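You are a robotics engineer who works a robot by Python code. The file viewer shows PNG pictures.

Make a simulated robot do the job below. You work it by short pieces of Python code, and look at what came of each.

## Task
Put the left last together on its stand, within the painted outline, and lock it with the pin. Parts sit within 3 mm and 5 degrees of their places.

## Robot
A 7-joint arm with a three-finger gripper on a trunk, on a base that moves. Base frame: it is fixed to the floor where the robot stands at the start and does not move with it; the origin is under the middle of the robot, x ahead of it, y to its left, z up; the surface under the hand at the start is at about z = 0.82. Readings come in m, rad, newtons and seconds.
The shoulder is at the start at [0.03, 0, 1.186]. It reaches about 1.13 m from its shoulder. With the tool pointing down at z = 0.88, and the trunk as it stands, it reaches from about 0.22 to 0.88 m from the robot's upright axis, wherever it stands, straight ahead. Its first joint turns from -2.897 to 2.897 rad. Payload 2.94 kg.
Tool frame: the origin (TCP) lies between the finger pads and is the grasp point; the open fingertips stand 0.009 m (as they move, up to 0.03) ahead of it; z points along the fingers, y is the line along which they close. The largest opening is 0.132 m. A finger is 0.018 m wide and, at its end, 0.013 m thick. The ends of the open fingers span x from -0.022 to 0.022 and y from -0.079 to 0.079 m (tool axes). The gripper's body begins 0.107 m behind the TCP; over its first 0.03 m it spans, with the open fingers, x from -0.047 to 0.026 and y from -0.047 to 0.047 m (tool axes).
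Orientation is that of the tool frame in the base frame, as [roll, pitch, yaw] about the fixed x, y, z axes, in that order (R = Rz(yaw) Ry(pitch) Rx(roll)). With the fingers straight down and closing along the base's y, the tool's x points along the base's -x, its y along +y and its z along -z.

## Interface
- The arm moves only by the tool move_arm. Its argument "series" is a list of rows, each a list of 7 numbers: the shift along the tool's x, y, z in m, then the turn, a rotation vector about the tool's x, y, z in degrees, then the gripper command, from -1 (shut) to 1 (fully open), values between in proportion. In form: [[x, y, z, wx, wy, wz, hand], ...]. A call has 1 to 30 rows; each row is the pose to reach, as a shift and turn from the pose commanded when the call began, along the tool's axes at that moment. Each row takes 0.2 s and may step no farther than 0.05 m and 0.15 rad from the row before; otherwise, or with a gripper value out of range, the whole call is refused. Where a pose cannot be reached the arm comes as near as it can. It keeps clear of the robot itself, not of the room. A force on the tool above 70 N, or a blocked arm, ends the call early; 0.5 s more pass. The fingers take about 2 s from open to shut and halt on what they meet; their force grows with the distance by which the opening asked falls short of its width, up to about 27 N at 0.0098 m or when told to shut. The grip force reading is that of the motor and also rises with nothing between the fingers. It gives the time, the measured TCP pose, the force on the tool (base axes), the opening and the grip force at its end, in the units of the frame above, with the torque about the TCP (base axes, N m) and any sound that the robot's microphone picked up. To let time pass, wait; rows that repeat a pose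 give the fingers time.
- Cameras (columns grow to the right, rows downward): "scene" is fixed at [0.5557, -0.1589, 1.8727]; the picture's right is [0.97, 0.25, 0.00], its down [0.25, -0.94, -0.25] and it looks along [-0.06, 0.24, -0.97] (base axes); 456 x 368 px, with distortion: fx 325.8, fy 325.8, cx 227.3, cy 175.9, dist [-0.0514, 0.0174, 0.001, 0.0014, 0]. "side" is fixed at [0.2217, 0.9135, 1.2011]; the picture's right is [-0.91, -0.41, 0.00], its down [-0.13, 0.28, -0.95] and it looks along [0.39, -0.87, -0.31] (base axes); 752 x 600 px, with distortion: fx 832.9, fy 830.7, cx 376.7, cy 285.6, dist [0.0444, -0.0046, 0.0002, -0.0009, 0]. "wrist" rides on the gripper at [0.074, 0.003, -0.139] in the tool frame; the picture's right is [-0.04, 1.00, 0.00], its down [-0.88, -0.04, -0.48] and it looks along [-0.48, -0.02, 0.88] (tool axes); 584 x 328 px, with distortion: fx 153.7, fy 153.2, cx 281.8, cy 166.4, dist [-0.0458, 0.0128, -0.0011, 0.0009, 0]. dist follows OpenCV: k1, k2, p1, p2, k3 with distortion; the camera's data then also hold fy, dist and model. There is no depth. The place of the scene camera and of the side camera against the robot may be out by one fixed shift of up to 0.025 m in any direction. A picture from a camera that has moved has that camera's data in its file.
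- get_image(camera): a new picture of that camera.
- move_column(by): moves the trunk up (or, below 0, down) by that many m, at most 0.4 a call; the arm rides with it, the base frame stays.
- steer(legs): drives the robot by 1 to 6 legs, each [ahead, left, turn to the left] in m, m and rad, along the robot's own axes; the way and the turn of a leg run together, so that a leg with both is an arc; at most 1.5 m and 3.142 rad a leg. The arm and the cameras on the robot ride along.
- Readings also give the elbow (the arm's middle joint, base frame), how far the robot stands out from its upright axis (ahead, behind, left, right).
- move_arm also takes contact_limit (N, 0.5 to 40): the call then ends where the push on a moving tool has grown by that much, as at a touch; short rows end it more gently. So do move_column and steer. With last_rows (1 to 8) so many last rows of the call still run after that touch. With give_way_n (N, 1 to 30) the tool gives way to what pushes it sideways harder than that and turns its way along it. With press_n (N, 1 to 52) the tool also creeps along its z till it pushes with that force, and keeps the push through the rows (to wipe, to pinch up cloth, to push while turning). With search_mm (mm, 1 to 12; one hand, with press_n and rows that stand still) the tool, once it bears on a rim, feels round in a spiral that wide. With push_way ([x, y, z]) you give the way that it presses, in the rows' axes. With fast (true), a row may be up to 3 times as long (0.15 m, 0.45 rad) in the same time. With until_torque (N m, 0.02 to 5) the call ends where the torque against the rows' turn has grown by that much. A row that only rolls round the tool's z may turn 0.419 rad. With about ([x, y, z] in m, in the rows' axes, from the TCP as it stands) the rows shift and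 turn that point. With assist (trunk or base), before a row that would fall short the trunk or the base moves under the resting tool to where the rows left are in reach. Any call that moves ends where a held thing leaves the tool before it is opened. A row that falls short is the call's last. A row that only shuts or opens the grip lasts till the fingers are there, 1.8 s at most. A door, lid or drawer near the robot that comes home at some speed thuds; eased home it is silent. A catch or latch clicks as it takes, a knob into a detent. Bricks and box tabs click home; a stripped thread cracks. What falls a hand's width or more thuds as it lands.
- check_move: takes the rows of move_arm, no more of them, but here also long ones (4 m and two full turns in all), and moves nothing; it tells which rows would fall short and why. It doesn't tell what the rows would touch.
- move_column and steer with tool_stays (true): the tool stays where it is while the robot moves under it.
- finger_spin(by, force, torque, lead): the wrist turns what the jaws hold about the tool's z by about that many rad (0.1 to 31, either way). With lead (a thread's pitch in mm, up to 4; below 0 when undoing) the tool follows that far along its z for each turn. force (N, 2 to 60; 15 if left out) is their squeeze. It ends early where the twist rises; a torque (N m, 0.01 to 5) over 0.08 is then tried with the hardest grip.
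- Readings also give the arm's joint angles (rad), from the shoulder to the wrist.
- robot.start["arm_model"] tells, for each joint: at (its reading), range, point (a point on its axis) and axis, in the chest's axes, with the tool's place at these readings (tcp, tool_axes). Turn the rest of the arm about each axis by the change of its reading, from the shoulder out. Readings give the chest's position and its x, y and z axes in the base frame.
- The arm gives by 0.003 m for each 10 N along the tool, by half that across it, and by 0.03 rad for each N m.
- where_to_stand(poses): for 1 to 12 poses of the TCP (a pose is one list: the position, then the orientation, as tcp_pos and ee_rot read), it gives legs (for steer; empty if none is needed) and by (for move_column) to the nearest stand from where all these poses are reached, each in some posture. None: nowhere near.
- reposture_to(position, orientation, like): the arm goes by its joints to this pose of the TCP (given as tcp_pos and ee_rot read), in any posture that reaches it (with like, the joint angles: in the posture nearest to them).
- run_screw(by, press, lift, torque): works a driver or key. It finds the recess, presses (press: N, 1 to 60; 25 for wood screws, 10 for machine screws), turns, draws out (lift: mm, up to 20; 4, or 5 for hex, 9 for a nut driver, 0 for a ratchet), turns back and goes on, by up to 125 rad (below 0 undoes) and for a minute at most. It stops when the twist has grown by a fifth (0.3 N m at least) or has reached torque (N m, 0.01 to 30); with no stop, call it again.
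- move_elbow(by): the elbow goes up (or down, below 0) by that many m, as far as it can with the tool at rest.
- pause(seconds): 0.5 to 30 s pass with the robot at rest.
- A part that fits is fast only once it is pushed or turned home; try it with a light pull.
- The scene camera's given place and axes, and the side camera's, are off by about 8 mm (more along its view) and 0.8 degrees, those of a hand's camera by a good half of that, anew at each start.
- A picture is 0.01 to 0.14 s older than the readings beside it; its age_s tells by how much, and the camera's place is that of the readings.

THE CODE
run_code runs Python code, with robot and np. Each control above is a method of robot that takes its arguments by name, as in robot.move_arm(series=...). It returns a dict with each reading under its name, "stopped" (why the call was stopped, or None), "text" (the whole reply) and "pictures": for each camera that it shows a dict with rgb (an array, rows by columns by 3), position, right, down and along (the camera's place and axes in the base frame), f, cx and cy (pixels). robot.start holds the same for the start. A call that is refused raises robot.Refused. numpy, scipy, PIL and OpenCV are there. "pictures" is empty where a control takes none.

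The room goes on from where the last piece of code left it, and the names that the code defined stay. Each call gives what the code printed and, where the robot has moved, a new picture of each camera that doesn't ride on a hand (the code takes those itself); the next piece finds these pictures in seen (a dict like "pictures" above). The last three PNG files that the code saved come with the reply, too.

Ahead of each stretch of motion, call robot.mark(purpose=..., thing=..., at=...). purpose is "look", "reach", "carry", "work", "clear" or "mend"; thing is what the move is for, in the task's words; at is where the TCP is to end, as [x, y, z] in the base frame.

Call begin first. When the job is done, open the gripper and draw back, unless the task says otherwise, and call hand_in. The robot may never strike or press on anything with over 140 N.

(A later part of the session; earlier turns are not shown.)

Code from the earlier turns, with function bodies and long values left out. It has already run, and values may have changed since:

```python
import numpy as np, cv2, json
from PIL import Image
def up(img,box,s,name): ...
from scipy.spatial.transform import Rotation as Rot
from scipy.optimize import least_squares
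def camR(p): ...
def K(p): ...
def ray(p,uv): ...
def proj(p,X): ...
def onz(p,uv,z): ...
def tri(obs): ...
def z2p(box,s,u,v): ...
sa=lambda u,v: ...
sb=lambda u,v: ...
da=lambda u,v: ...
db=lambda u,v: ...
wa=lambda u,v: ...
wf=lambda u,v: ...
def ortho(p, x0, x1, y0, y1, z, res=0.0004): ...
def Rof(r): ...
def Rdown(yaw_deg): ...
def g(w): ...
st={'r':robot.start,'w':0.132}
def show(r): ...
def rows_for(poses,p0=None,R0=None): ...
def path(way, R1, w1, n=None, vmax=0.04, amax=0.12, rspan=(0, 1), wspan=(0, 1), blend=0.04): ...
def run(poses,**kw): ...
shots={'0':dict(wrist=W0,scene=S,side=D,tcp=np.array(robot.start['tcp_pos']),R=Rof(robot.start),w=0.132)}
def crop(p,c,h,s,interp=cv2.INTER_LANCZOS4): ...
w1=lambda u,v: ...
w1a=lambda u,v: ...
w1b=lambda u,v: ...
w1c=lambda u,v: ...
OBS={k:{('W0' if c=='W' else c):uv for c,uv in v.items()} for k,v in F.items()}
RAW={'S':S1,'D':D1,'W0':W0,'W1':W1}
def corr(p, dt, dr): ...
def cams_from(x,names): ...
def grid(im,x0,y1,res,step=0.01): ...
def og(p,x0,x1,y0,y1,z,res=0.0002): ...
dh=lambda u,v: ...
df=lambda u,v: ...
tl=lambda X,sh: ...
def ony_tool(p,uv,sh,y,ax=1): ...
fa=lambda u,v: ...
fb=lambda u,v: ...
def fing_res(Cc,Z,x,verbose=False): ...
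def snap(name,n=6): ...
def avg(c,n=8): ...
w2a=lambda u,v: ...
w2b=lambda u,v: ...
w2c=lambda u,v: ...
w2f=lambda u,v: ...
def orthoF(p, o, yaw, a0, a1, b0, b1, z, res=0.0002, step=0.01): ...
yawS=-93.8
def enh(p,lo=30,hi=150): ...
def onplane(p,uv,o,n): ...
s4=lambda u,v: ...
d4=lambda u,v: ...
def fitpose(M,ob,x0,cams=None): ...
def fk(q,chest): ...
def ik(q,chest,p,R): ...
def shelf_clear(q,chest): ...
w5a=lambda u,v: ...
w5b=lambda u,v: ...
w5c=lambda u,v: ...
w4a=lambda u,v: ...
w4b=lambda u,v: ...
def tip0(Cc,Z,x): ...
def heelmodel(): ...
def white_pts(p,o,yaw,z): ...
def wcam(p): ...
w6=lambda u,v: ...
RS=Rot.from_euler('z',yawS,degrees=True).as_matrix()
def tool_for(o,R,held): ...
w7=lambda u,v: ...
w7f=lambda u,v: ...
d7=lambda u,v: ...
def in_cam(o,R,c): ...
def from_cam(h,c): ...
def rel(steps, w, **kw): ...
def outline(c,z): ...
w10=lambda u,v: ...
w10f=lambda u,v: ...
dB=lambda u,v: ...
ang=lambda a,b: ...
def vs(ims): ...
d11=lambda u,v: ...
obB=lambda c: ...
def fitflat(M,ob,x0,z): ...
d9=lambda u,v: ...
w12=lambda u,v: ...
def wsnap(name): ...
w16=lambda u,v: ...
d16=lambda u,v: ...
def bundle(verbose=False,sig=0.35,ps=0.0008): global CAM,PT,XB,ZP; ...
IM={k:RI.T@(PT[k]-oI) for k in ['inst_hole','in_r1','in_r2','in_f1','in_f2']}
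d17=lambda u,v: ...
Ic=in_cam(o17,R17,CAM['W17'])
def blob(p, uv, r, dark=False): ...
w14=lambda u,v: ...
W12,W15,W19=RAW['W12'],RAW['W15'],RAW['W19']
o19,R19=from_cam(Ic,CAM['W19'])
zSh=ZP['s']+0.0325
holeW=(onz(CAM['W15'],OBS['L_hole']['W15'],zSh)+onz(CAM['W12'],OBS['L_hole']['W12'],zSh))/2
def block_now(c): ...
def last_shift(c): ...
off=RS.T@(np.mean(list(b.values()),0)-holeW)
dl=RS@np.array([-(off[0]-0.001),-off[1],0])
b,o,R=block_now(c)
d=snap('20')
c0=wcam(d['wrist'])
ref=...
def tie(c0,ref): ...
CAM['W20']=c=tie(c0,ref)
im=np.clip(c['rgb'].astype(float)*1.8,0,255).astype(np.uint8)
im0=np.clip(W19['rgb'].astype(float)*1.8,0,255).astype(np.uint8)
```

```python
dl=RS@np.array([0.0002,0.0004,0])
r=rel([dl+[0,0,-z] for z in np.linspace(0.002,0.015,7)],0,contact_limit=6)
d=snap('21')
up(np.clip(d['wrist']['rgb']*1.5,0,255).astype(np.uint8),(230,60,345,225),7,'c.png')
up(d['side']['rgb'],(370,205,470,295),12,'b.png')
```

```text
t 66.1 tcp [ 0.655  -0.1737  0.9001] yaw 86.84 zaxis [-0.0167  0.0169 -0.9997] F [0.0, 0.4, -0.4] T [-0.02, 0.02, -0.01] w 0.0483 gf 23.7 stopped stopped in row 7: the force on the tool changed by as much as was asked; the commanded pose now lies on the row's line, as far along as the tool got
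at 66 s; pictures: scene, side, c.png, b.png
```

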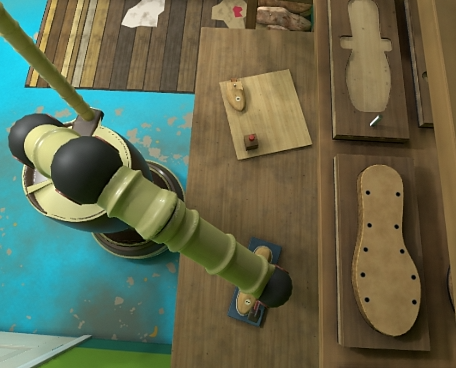

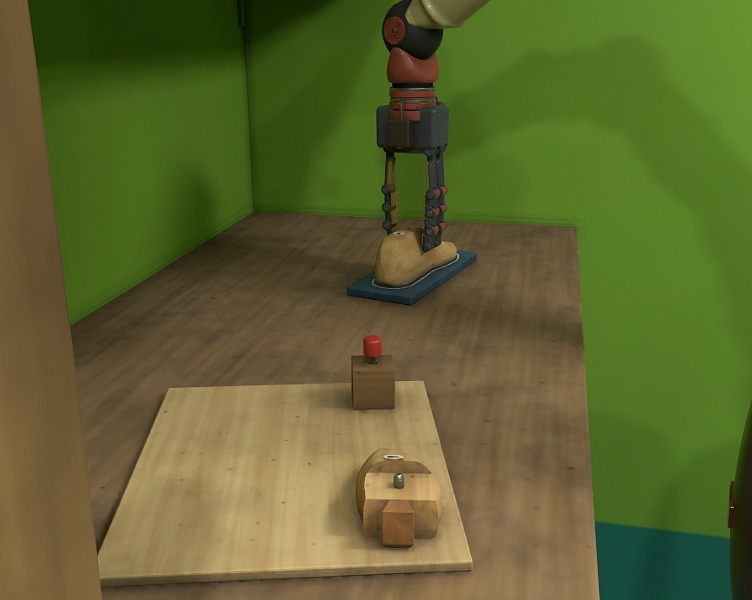

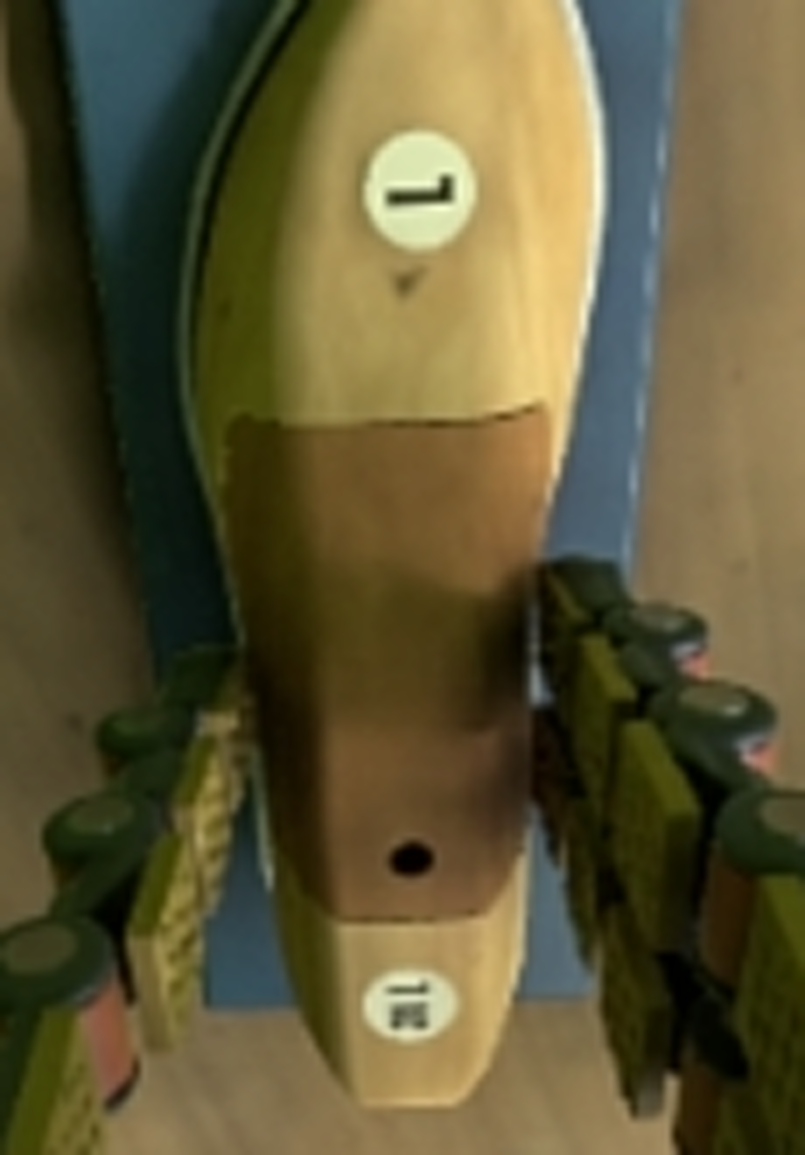

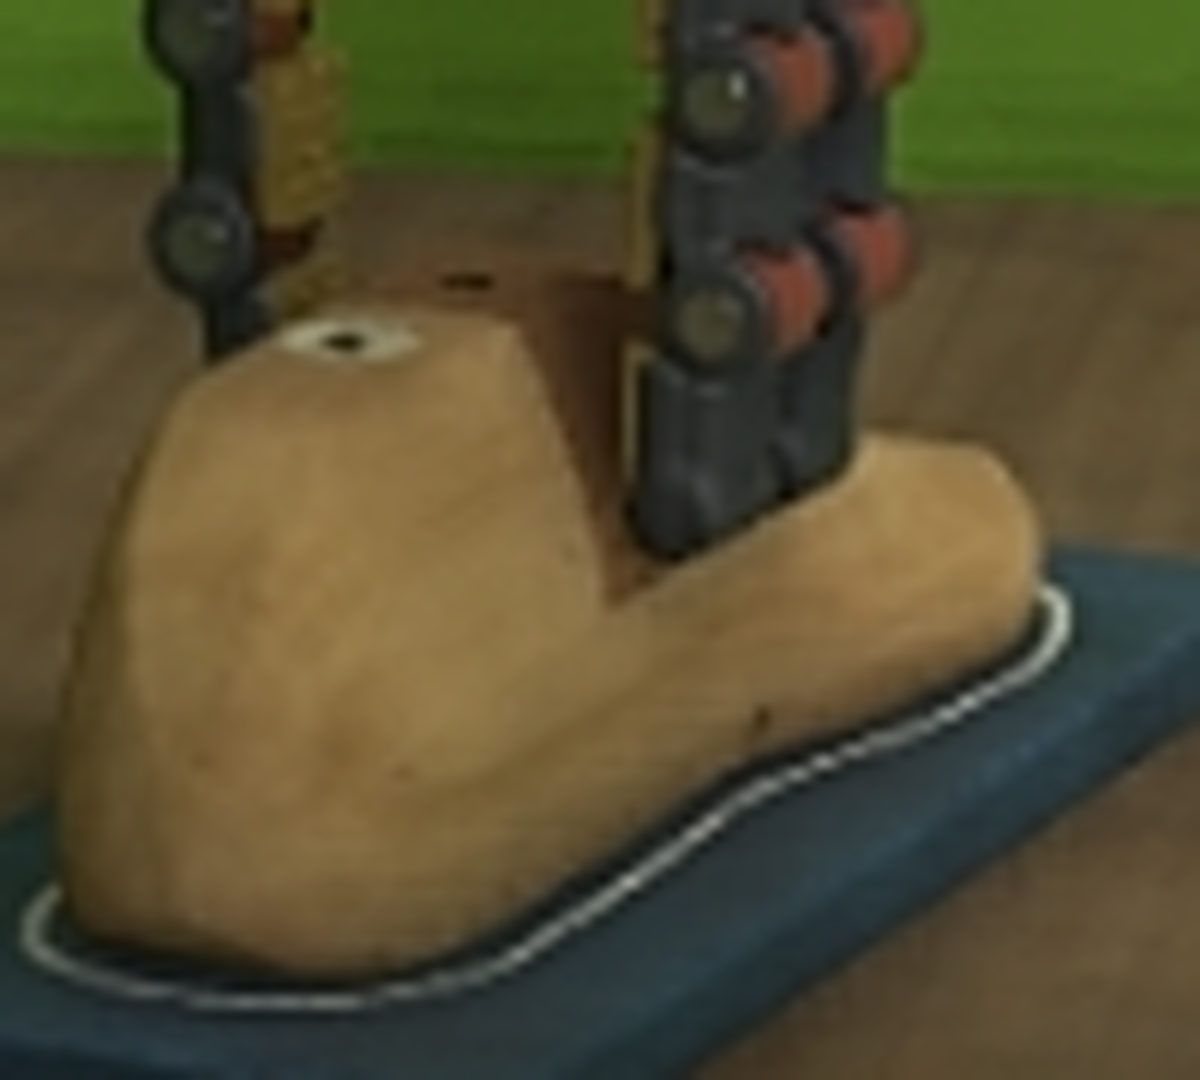

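```python
robot.mark(purpose='clear',thing='instep block of the last',at=[0.655,-0.174,0.945])
r=rel([np.zeros(3)],0.066)
d=snap('22')
pin=PT['pin']; print('pin top',pin)
dv=CAM['D']['position']-pin; dv[2]=0; dv/=np.linalg.norm(dv)
print('head bottom',onplane(CAM['D'],dh(1140,225),pin+dv*0.009,dv),'dia',np.linalg.norm(onplane(CAM['D'],dh(1074,160),pin,dv)-onplane(CAM['D'],dh(1207,160),pin,dv)),'shaft',np.linalg.norm(onplane(CAM['D'],dh(1114,245),pin,dv)-onplane(CAM['D'],dh(1162,245),pin,dv)))
robot.mark(purpose='reach',thing='locking pin',at=[float(pin[0]),float(pin[1]),0.909])
p=np.array(st['r']['tcp_pos'])
P=path([[p[0],p[1],0.952],[pin[0]+0.01,pin[1]-0.035,0.952],[pin[0],pin[1],0.937]],Rdown(86.8),0.042,vmax=0.043,rspan=(0.15,0.8),wspan=(0.25,0.8),blend=0.03); print(len(P))
r=run(P)
d=snap('23')
up(d['side']['rgb'],(370,205,470,295),12,'b.png')
up(d['wrist']['rgb'],(240,120,340,210),11,'c.png')
up(d['side']['rgb'],(320,280,430,385),10,'a.png')
```

```text
t 66.8 tcp [ 0.6555 -0.1745  0.8999] yaw 86.78 zaxis [-0.0174  0.022  -0.9996] F [0.0, -0.1, 0.4] T [-0.01, 0.02, -0.01] w 0.0661 gf 0.0 stopped None
pin top [0.5353 0.2359 0.8936]
head bottom [0.532  0.2442 0.8782] dia 0.018172476765816754 shaft 0.006589565282751721
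15
t 70.8 tcp [0.5375 0.2386 0.9386] yaw 86.61 zaxis [-0.0051 -0.0077 -1.    ] F [0.9, -0.5, 0.6] T [-0.01, -0.03, 0.02] w 0.0412 gf 0.0 stopped None
at 71 s; pictures: scene, side, b.png, c.png, a.png
```

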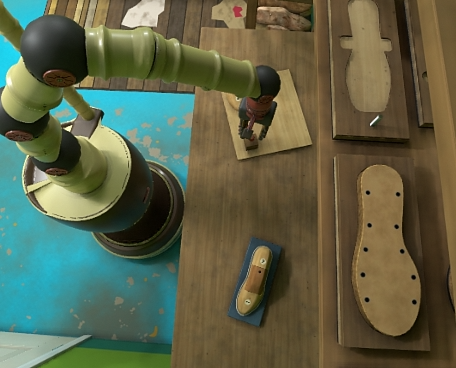

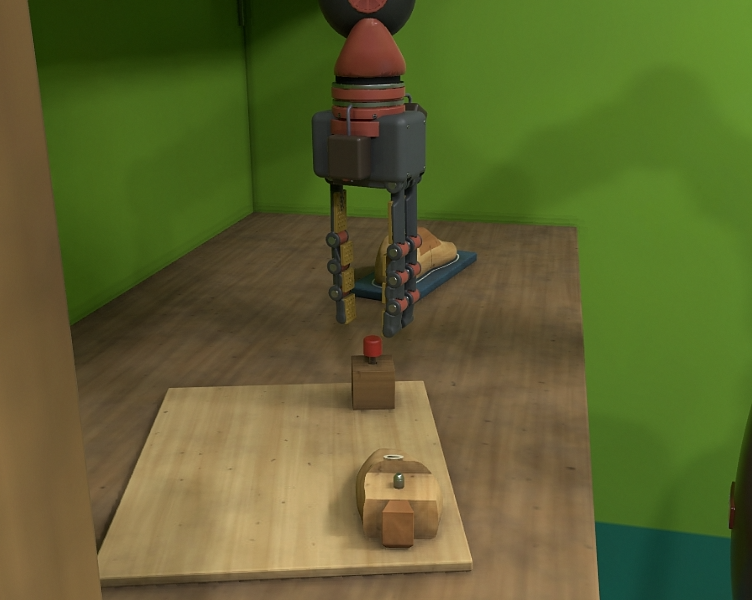

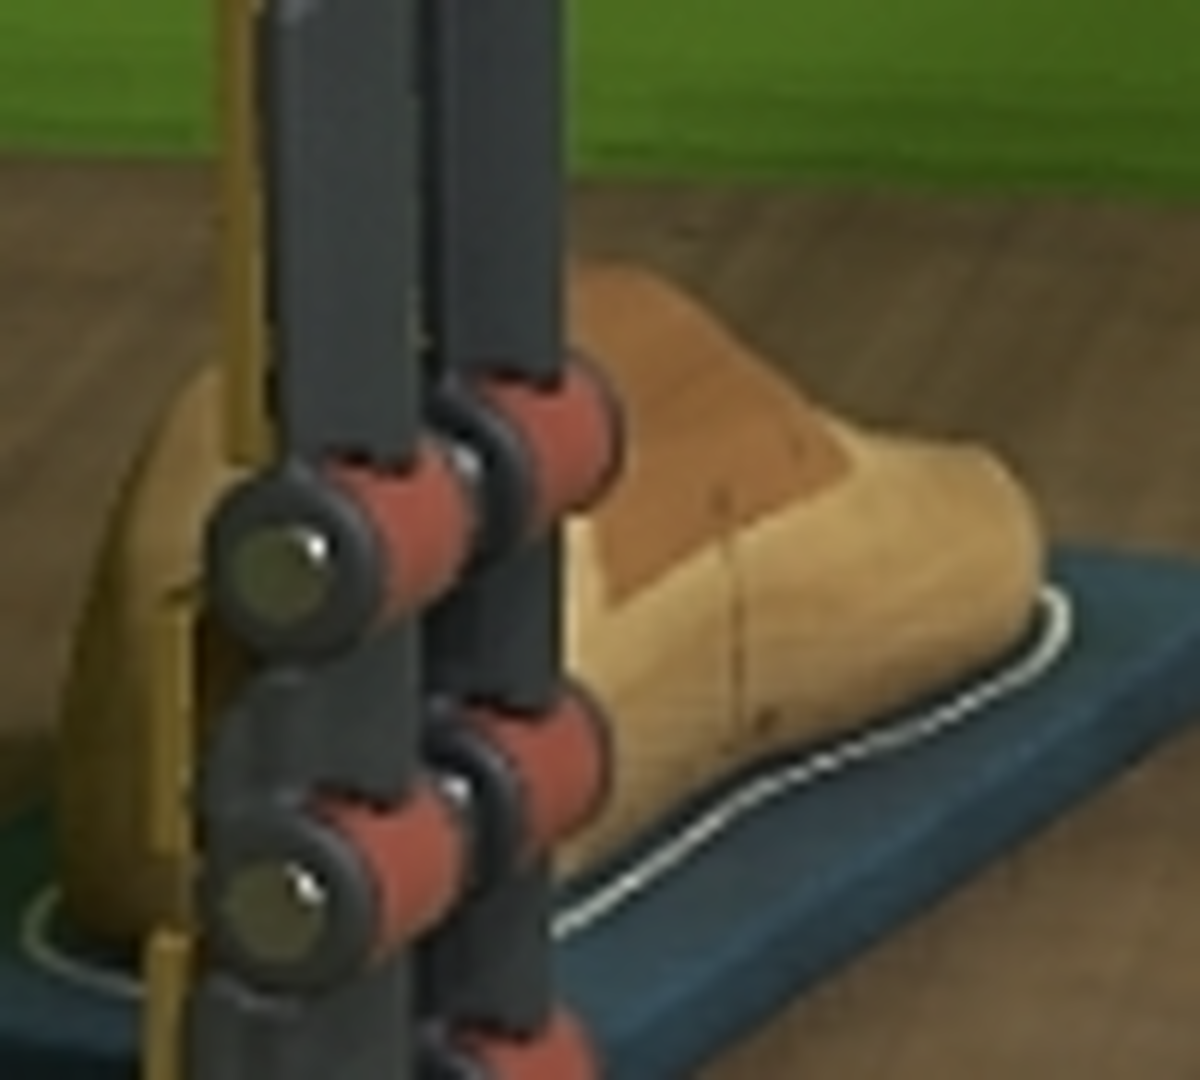

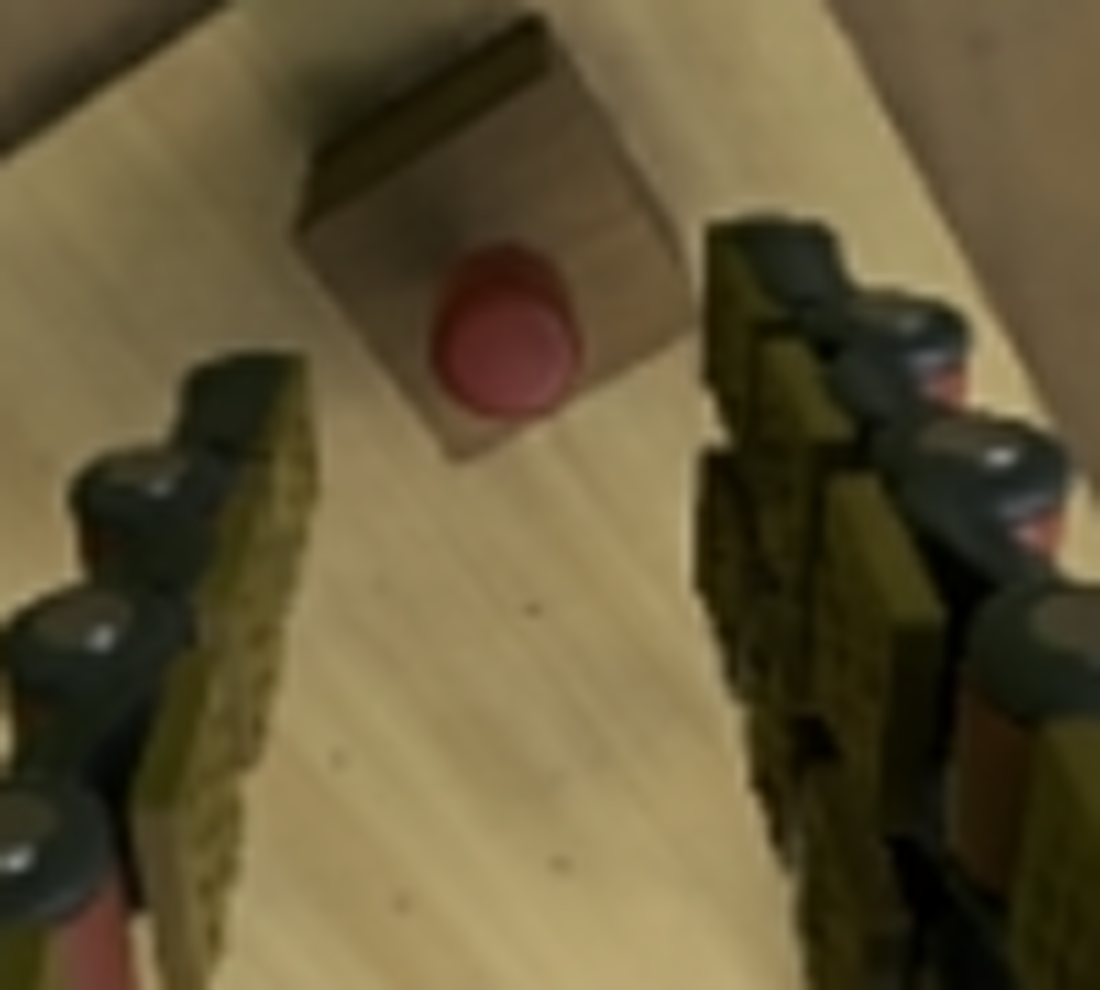

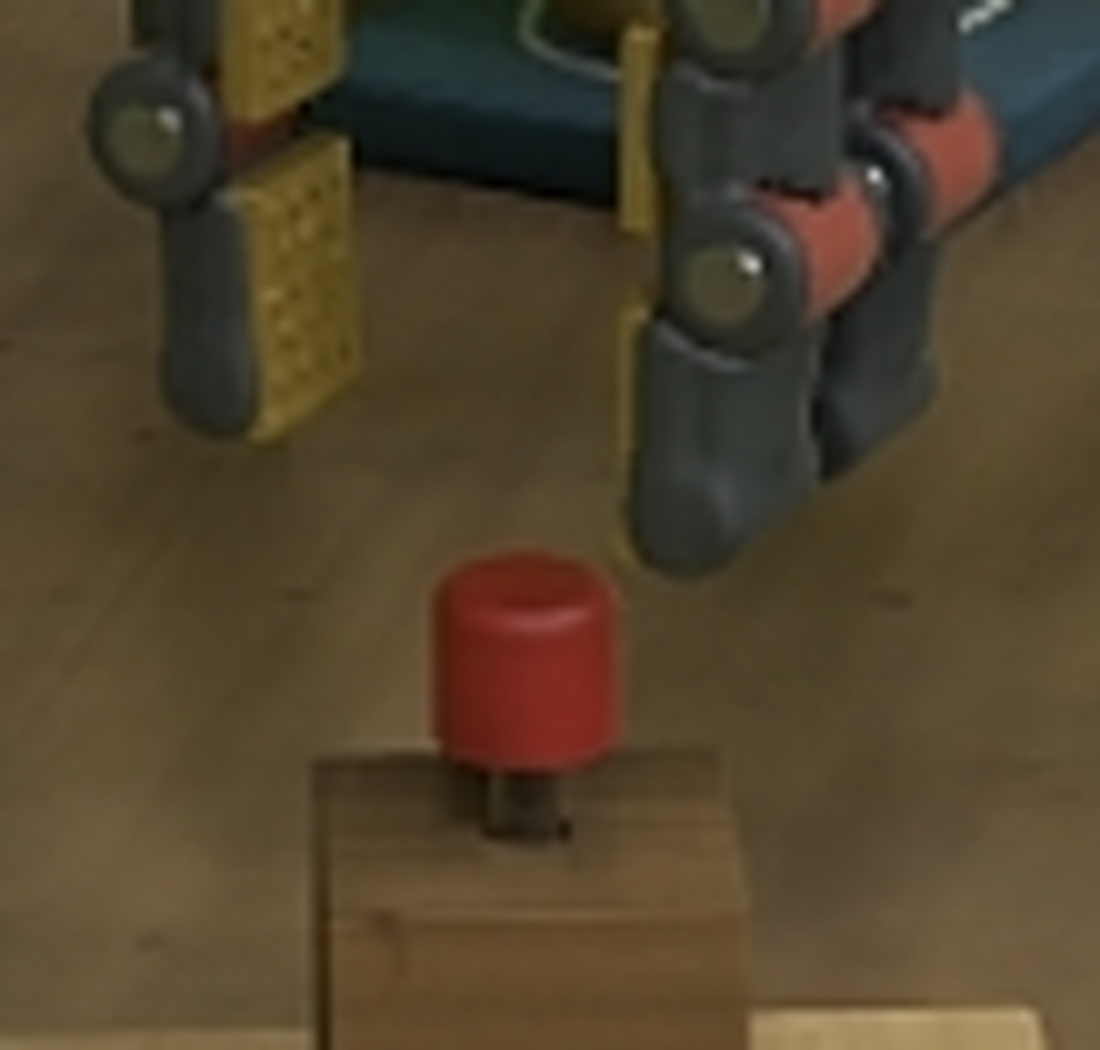

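```python
sh=shots['23']; w23=lambda u,v:z2p((240,120),11,u,v); d23=lambda u,v:z2p((320,280),10,u,v)
c0=wcam(sh['wrist'])
c=tie(c0,[(PT['pb1'],w23(553,68)),(PT['pb2'],w23(700,322)),(PT['pb3'],w23(293,238)),(PT['k1'],w23(533,608)),(PT['pin'],w23(507,352))]); CAM['W23']=c
camT=lambda c0,sh:(sh['R'].T@(c0['position']-sh['tcp']),sh['R'].T@camR(c0).T)
print([np.round(camT(wcam(shots[n]['wrist']),shots[n])[0]*1000,1) for n in ['1','2','5','7','10','12','16','19','20','23']])
CT=np.mean([camT(wcam(shots[n]['wrist']),shots[n])[0] for n in ['1','2','5','7','10','12','16','19','20','23']],0); CR=camT(c0,sh)[1]
def tool_from(c):
    R=camR(c).T@CR.T; return c['position']-R@CT,R
pt,Rt_=tool_from(c); print('tool',pt,Rt_[:,2],'pin in tool',Rt_.T@(onz(c,w23(507,352),pin[2])-pt))
for uv,x in [(d23(215,438),-0.009),(d23(682,578),-0.022)]:
    t=ony_tool(CAM['D'],uv,dict(tcp=pt,R=Rt_),x,ax=0); print('tip',t,(pt+Rt_@t)[2])
```

```text
tie [-0.3 -0.3 -1.   0.6 -0.4 -0.3] [-0.3  0.1  0.5 -0.1 -0.3 -0.1 -0.2 -0.2  0.3  0.1]
[array([  78.5,   -0. , -138.7]), array([  78.9,   -0.8, -138.2]), array([  79.7,   -0.5, -138.2]), array([  79.4,    0.2, -138.1]), array([  80.3,    0.7, -139.2]), array([  79.9,   -2.1, -138.5]), array([  81.2,    0.2, -139.9]), array([  79. ,   -1.9, -138.7]), array([  80. ,   -1. , -138.7]), array([  80. ,    0.6, -137.7])]
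tool [0.5367 0.2375 0.9384] [-0.0047 -0.0082 -1.    ] pin in tool [0.0015 0.0008 0.0448]
tip [-0.009  -0.0272  0.0307] 0.9075028420313178
tip [-0.022   0.0288  0.0308] 0.907476650337372
at 71 s; pictures: none, as the robot has not moved
```

```python
dl=Rt_@np.array([0.0015,0.0002,0.0273]); tg=np.array(st['r']['tcp_pos'])+dl
robot.mark(purpose='reach',thing='locking pin',at=[float(x) for x in tg])
r=rel([dl*f for f in [0.12,0.4,0.72,0.93,1.0,1.0]],[0.039,0.036,0.033,0.03,0.03,0.0])
d=snap('24')
up(np.clip(d['wrist']['rgb']*1.3,0,255).astype(np.uint8),(240,120,340,210),11,'c.png')
up(d['side']['rgb'],(320,280,430,385),10,'a.png')
```

```text
t 73.0 tcp [0.5363 0.2364 0.9085] yaw 86.55 zaxis [-0.0046  0.0003 -1.    ] F [-0.1, -0.1, 0.9] T [0.02, -0.02, 0.03] w 0.0166 gf 25.6 stopped None
at 73 s; pictures: scene, side, c.png, a.png
```

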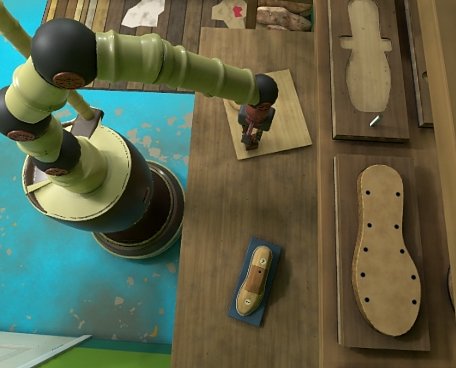

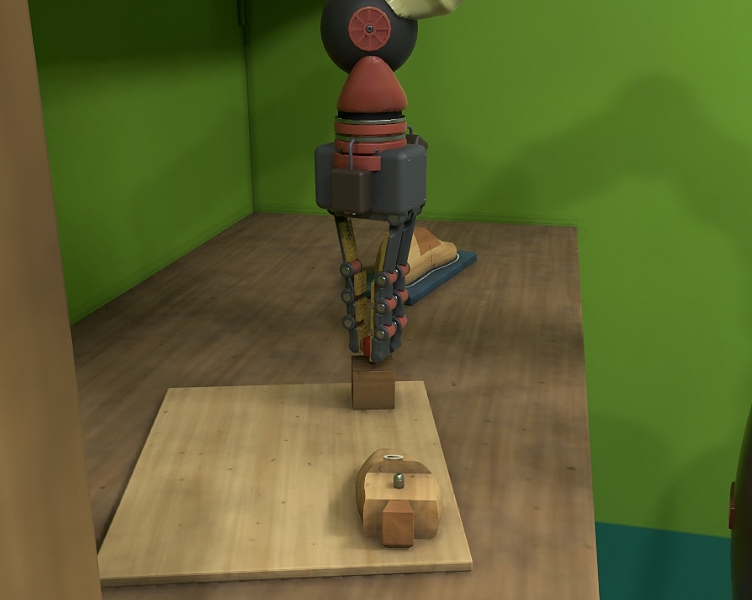

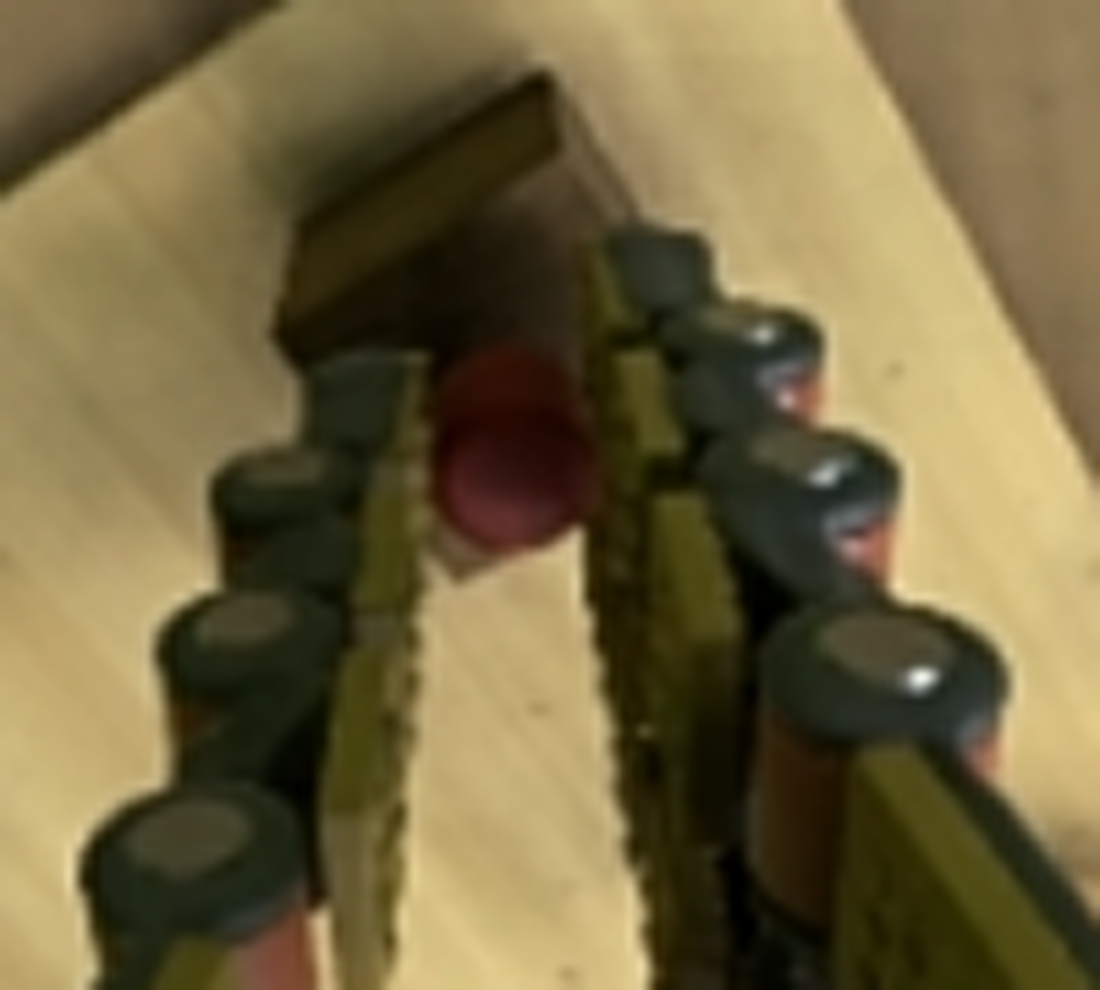

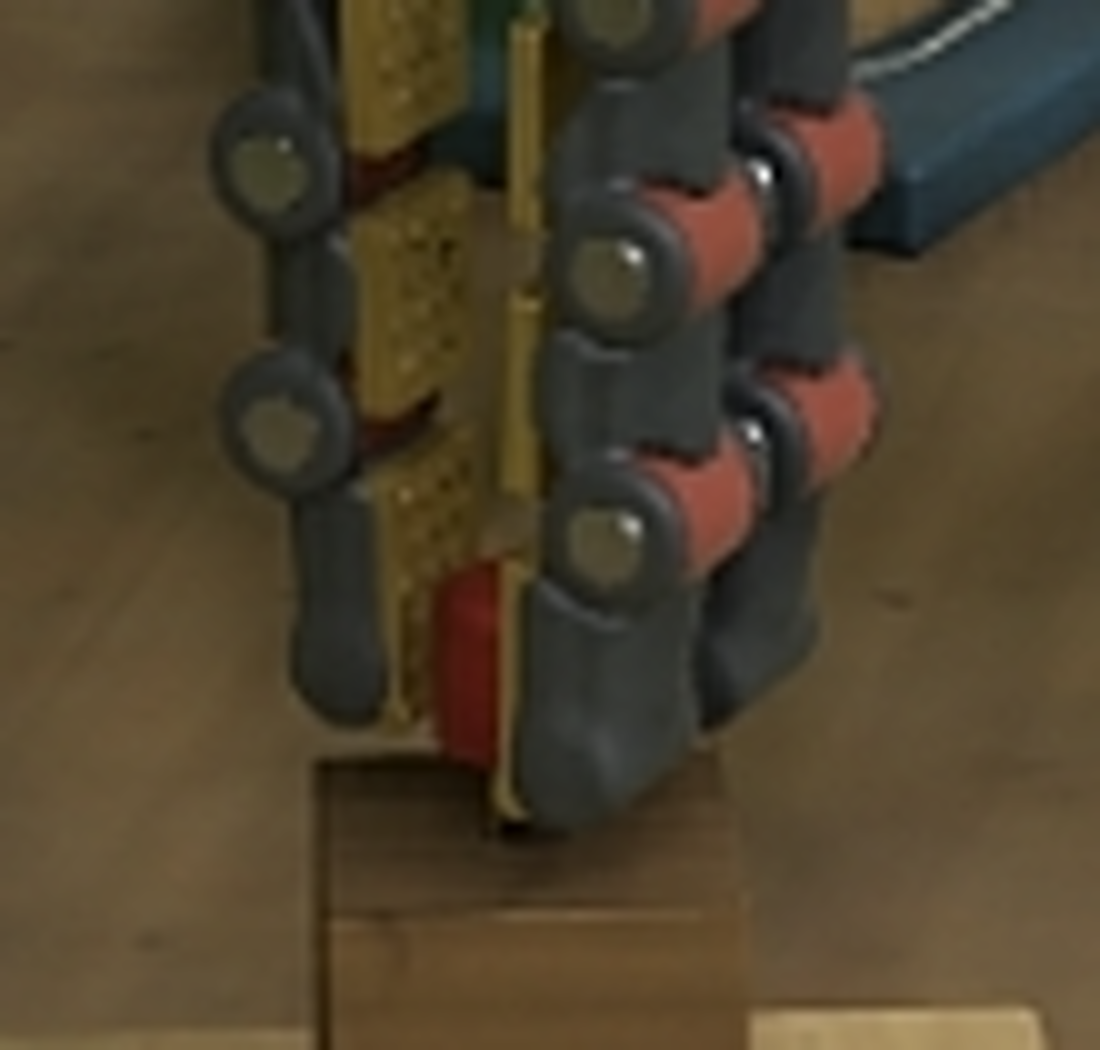

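```python
p=np.array(st['r']['tcp_pos']); Rk=Rof(st['r'])
hT=np.r_[holeW[:2],zSh+0.0337]
hov=np.array([hT[0]+0.001,hT[1],p[2]+(hT[2]+0.008-0.8286)])
q=ik(st['r']['joint angles'],np.array(st['r']['chest position']),hov+[0,0,0.006],Rk); print(hov,'clear',shelf_clear(q,np.array(st['r']['chest position'])))
robot.mark(purpose='carry',thing='locking pin, into the hole of the instep block',at=[float(hT[0]),float(hT[1]),0.93])
P=[(p+[0,0,z],Rk,0) for z in [0.003,0.010,0.020,0.032,0.046]]
old=st['r']; st['r']=dict(old,tcp_pos=list(p+[0,0,0.046]))
P2=path([p+[0,0,0.085],[hov[0],hov[1],p[2]+0.085],hov],Rdown(86.5),0,vmax=0.04,blend=0.03)
st['r']=old
# no second easing-in where the two stretches join
P2=P2[1:]
print(len(P+P2),np.round([np.linalg.norm(b[0]-a[0]) for a,b in zip((P+P2)[:-1],(P+P2)[1:])],3))
r=run(P+P2); print('clear',shelf_clear(r['joint angles'],np.array(r['chest position'])))
d=snap('25')
up(np.clip(d['wrist']['rgb']*1.3,0,255).astype(np.uint8),(240,60,340,200),9,'c.png')
up(d['side']['rgb'],(370,150,470,270),10,'a.png')
```

```text
[ 0.6556 -0.1587  0.9864] clear 0.02107576116505508
19 [0.007 0.01  0.012 0.014 0.021 0.024 0.037 0.04  0.04  0.04  0.04  0.04  0.04  0.04  0.037 0.026 0.016 0.005]
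t 78.0 tcp [ 0.6554 -0.159   0.9877] yaw 86.61 zaxis [-0.0029 -0.0048 -1.    ] F [0.6, 0.4, -0.4] T [-0.02, 0.03, -0.01] w 0.0166 gf 26.9 stopped None
clear 0.028344216494245275
at 78 s; pictures: scene, side, c.png, a.png
```

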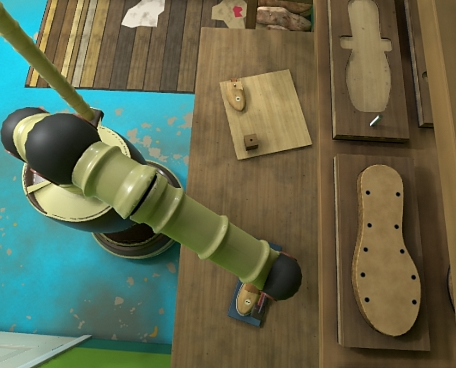

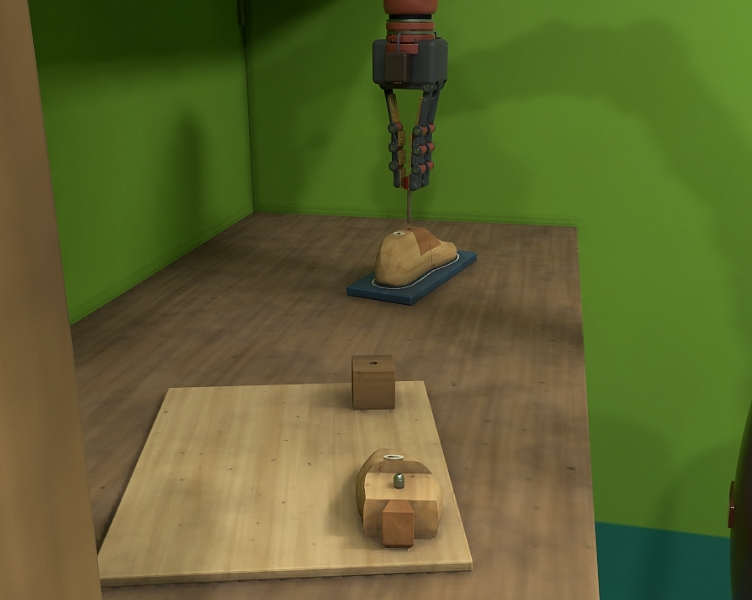

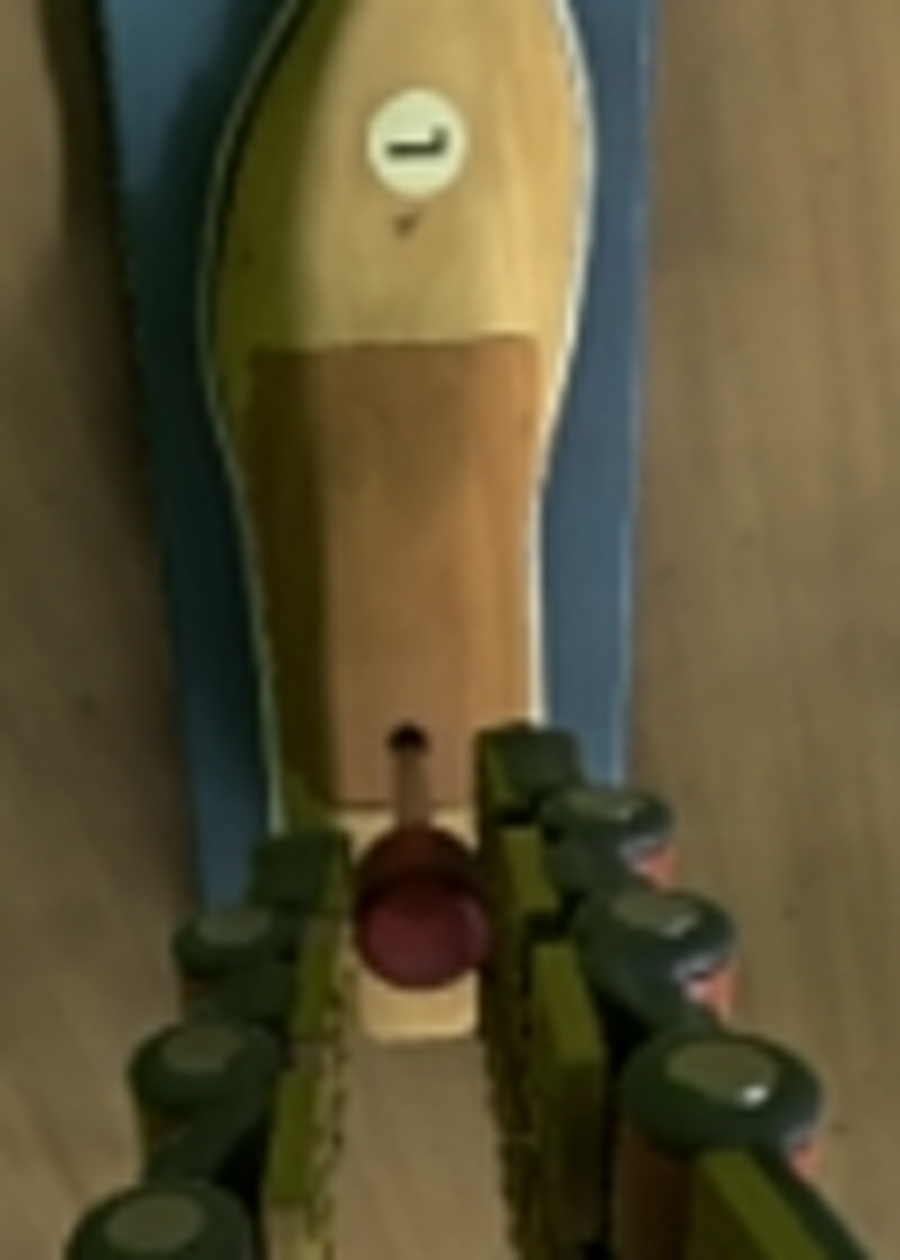

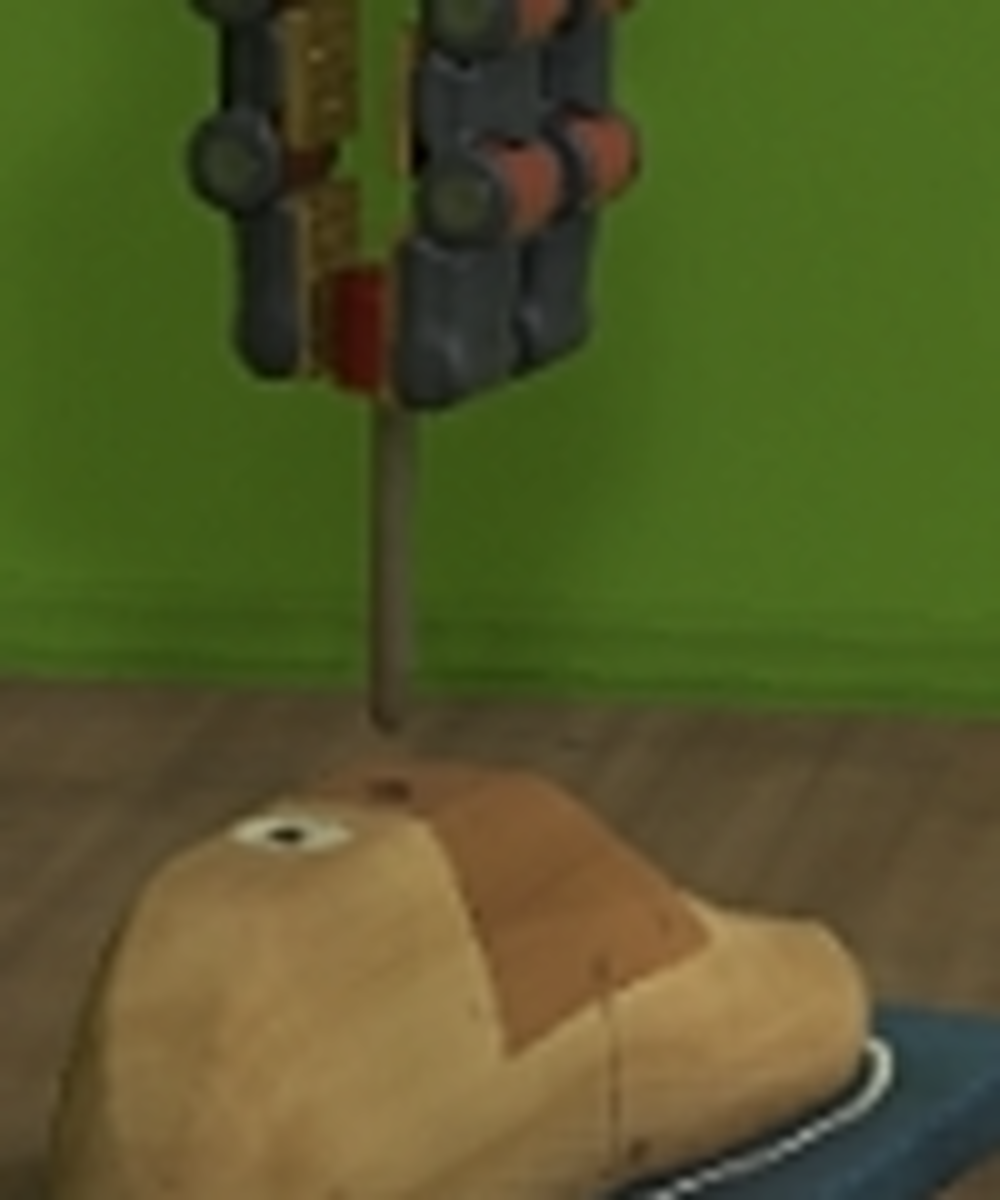

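```python
sh=shots['25']; w25=lambda u,v:z2p((240,60),9,u,v); d25=lambda u,v:z2p((370,150),10,u,v)
c0=wcam(sh['wrist'])
c=tie(c0,[(PT['L_fl'],blob(c0,w25(416,143),9)),(PT['L_kn'],w25(405,223))]); CAM['W25']=c
up(np.clip(c['rgb']*1.5,0,255).astype(np.uint8),(273,132,299,174),26,'c.png')
Dg=sh['side']['rgb'].astype(float)
for v in range(192,222,3):
    row=Dg[v,403:416]; x=row[:,0]-row[:,1]*0.6; x=np.clip(x-np.median(np.r_[x[:2],x[-2:]]),0,None); print(v,round(403+(x@np.arange(13))/x.sum(),2),end=' | ')
Hh,e=tri([(c,w25(408,742)),(CAM['D'],d25(390,791))]); print('\nhole',Hh,e)
for dz in [0.009,0.03,0.057]: print(dz,proj(CAM['D'],Hh+[0,0,dz]),proj(c,Hh+[0,0,dz]))
print('tip',onplane(CAM['D'],d25(388,733),Hh,np.array([0.37,-0.93,0]))-Hh)
zt=onplane(CAM['D'],d25(360,268),Hh,np.array([0.37,-0.93,0])); print('head top',zt-Hh)
print('head top centre',RS.T@(onz(c,w25(424,933),Hh[2]+0.073)-Hh))
print('tool',tool_from(c)[0]-Hh,tool_from(c)[1][:,2])
```

```text
tie [ 1.2 -1.3 -0.9  0.7  0.5  0.2] [-0.1 -0.2  0.1  0.1]
192 409.64 | 195 408.79 | 198 408.8 | 201 408.69 | 204 408.8 | 207 408.55 | 210 408.58 | 213 408.5 | 216 408.67 | 219 407.04 | 
hole [ 0.6545 -0.1592  0.8989] [array([-0.1,  0. ]), array([0., 0.])]
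0.009 [408.6089 222.5124] [284.9235 144.0178]
0.03 [408.7053 208.    ] [285.1722 149.2733]
0.057 [408.8314 189.0958] [285.5643 157.564 ]
tip [0.0004 0.0002 0.0085]
head top [0.0044 0.0018 0.0749]
head top centre [ 0.0004 -0.0009  0.073 ]
tool [ 0.0004 -0.0004  0.088 ] [-0.0014 -0.0053 -1.    ]
at 78 s; pictures: c.png
```

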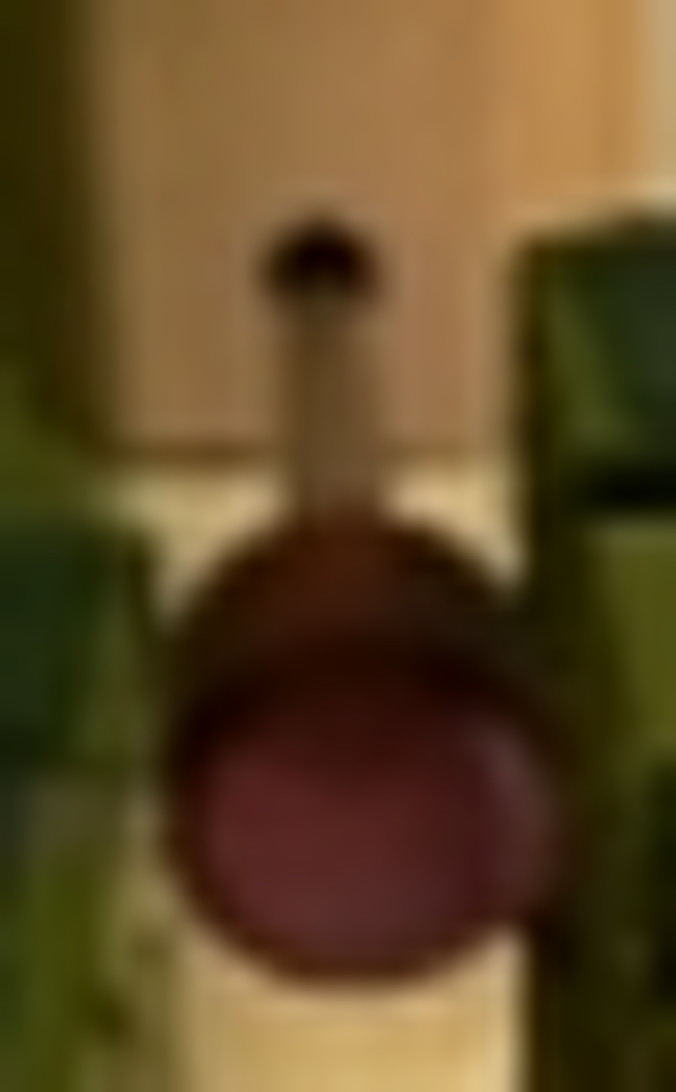

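```python
robot.mark(purpose='work',thing='locking pin, pushed home through the instep block into the heel',at=[0.6555,-0.159,0.93])
dl=RS@np.array([-0.0003,0.0003,0])
r=rel([dl+[0,0,-z] for z in np.r_[0.003,0.006,0.009,0.012,np.linspace(0.016,0.061,11)]],0,contact_limit=7); print(r['text'])
d=snap('26')
up(np.clip(d['wrist']['rgb']*1.3,0,255).astype(np.uint8),(240,80,340,220),8,'c.png')
up(d['side']['rgb'],(370,170,470,290),10,'a.png')
```

```text
t 80.9 tcp [ 0.6577 -0.1589  0.952 ] yaw 86.67 zaxis [ 0.0055 -0.0023 -1.    ] F [-0.2, 0.1, -2.2] T [-0.05, 0.04, 0.0] w 0.0166 gf 26.7 stopped stopped in row 12: the force on the tool changed by as much as was asked; the commanded pose now lies on the row's line, as far along as the tool got
time_s: 80.9
tcp_pos: [0.6577, -0.1589, 0.952]
ee_rot: [-3.136, -0.002, -1.629]
contact_force: [-0.2, 0.1, -2.2]
ft_torque: [-0.05, 0.04, 0.0]
width: 0.0166
grip_force: 26.7
joint angles: [0.25, 0.351, 0.38, 1.344, 0.0, 1.056, -1.761]
elbow: [0.2797, -0.0622, 1.3864]
joints allow a turn about the tool's z of: [4.712, -1.222]
trunk travel left (down, up): [-0.102, 0.438]
robot x, y, heading: [0.0016, 0.0028, -0.001]
stands out: [0.712, 0.27, 0.271, 0.27]
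chest position: [0.0049, 0.0002, 1.0368]
chest axes: [[1.0, 0.0, -0.0053], [0.0, 1.0, 0.0003], [0.0053, -0.0003, 1.0]]
stopped in row 12: the force on the tool changed by as much as was asked; the commanded pose now lies on the row's line, as far along as the tool got
at 81 s; pictures: scene, side, c.png, a.png
```

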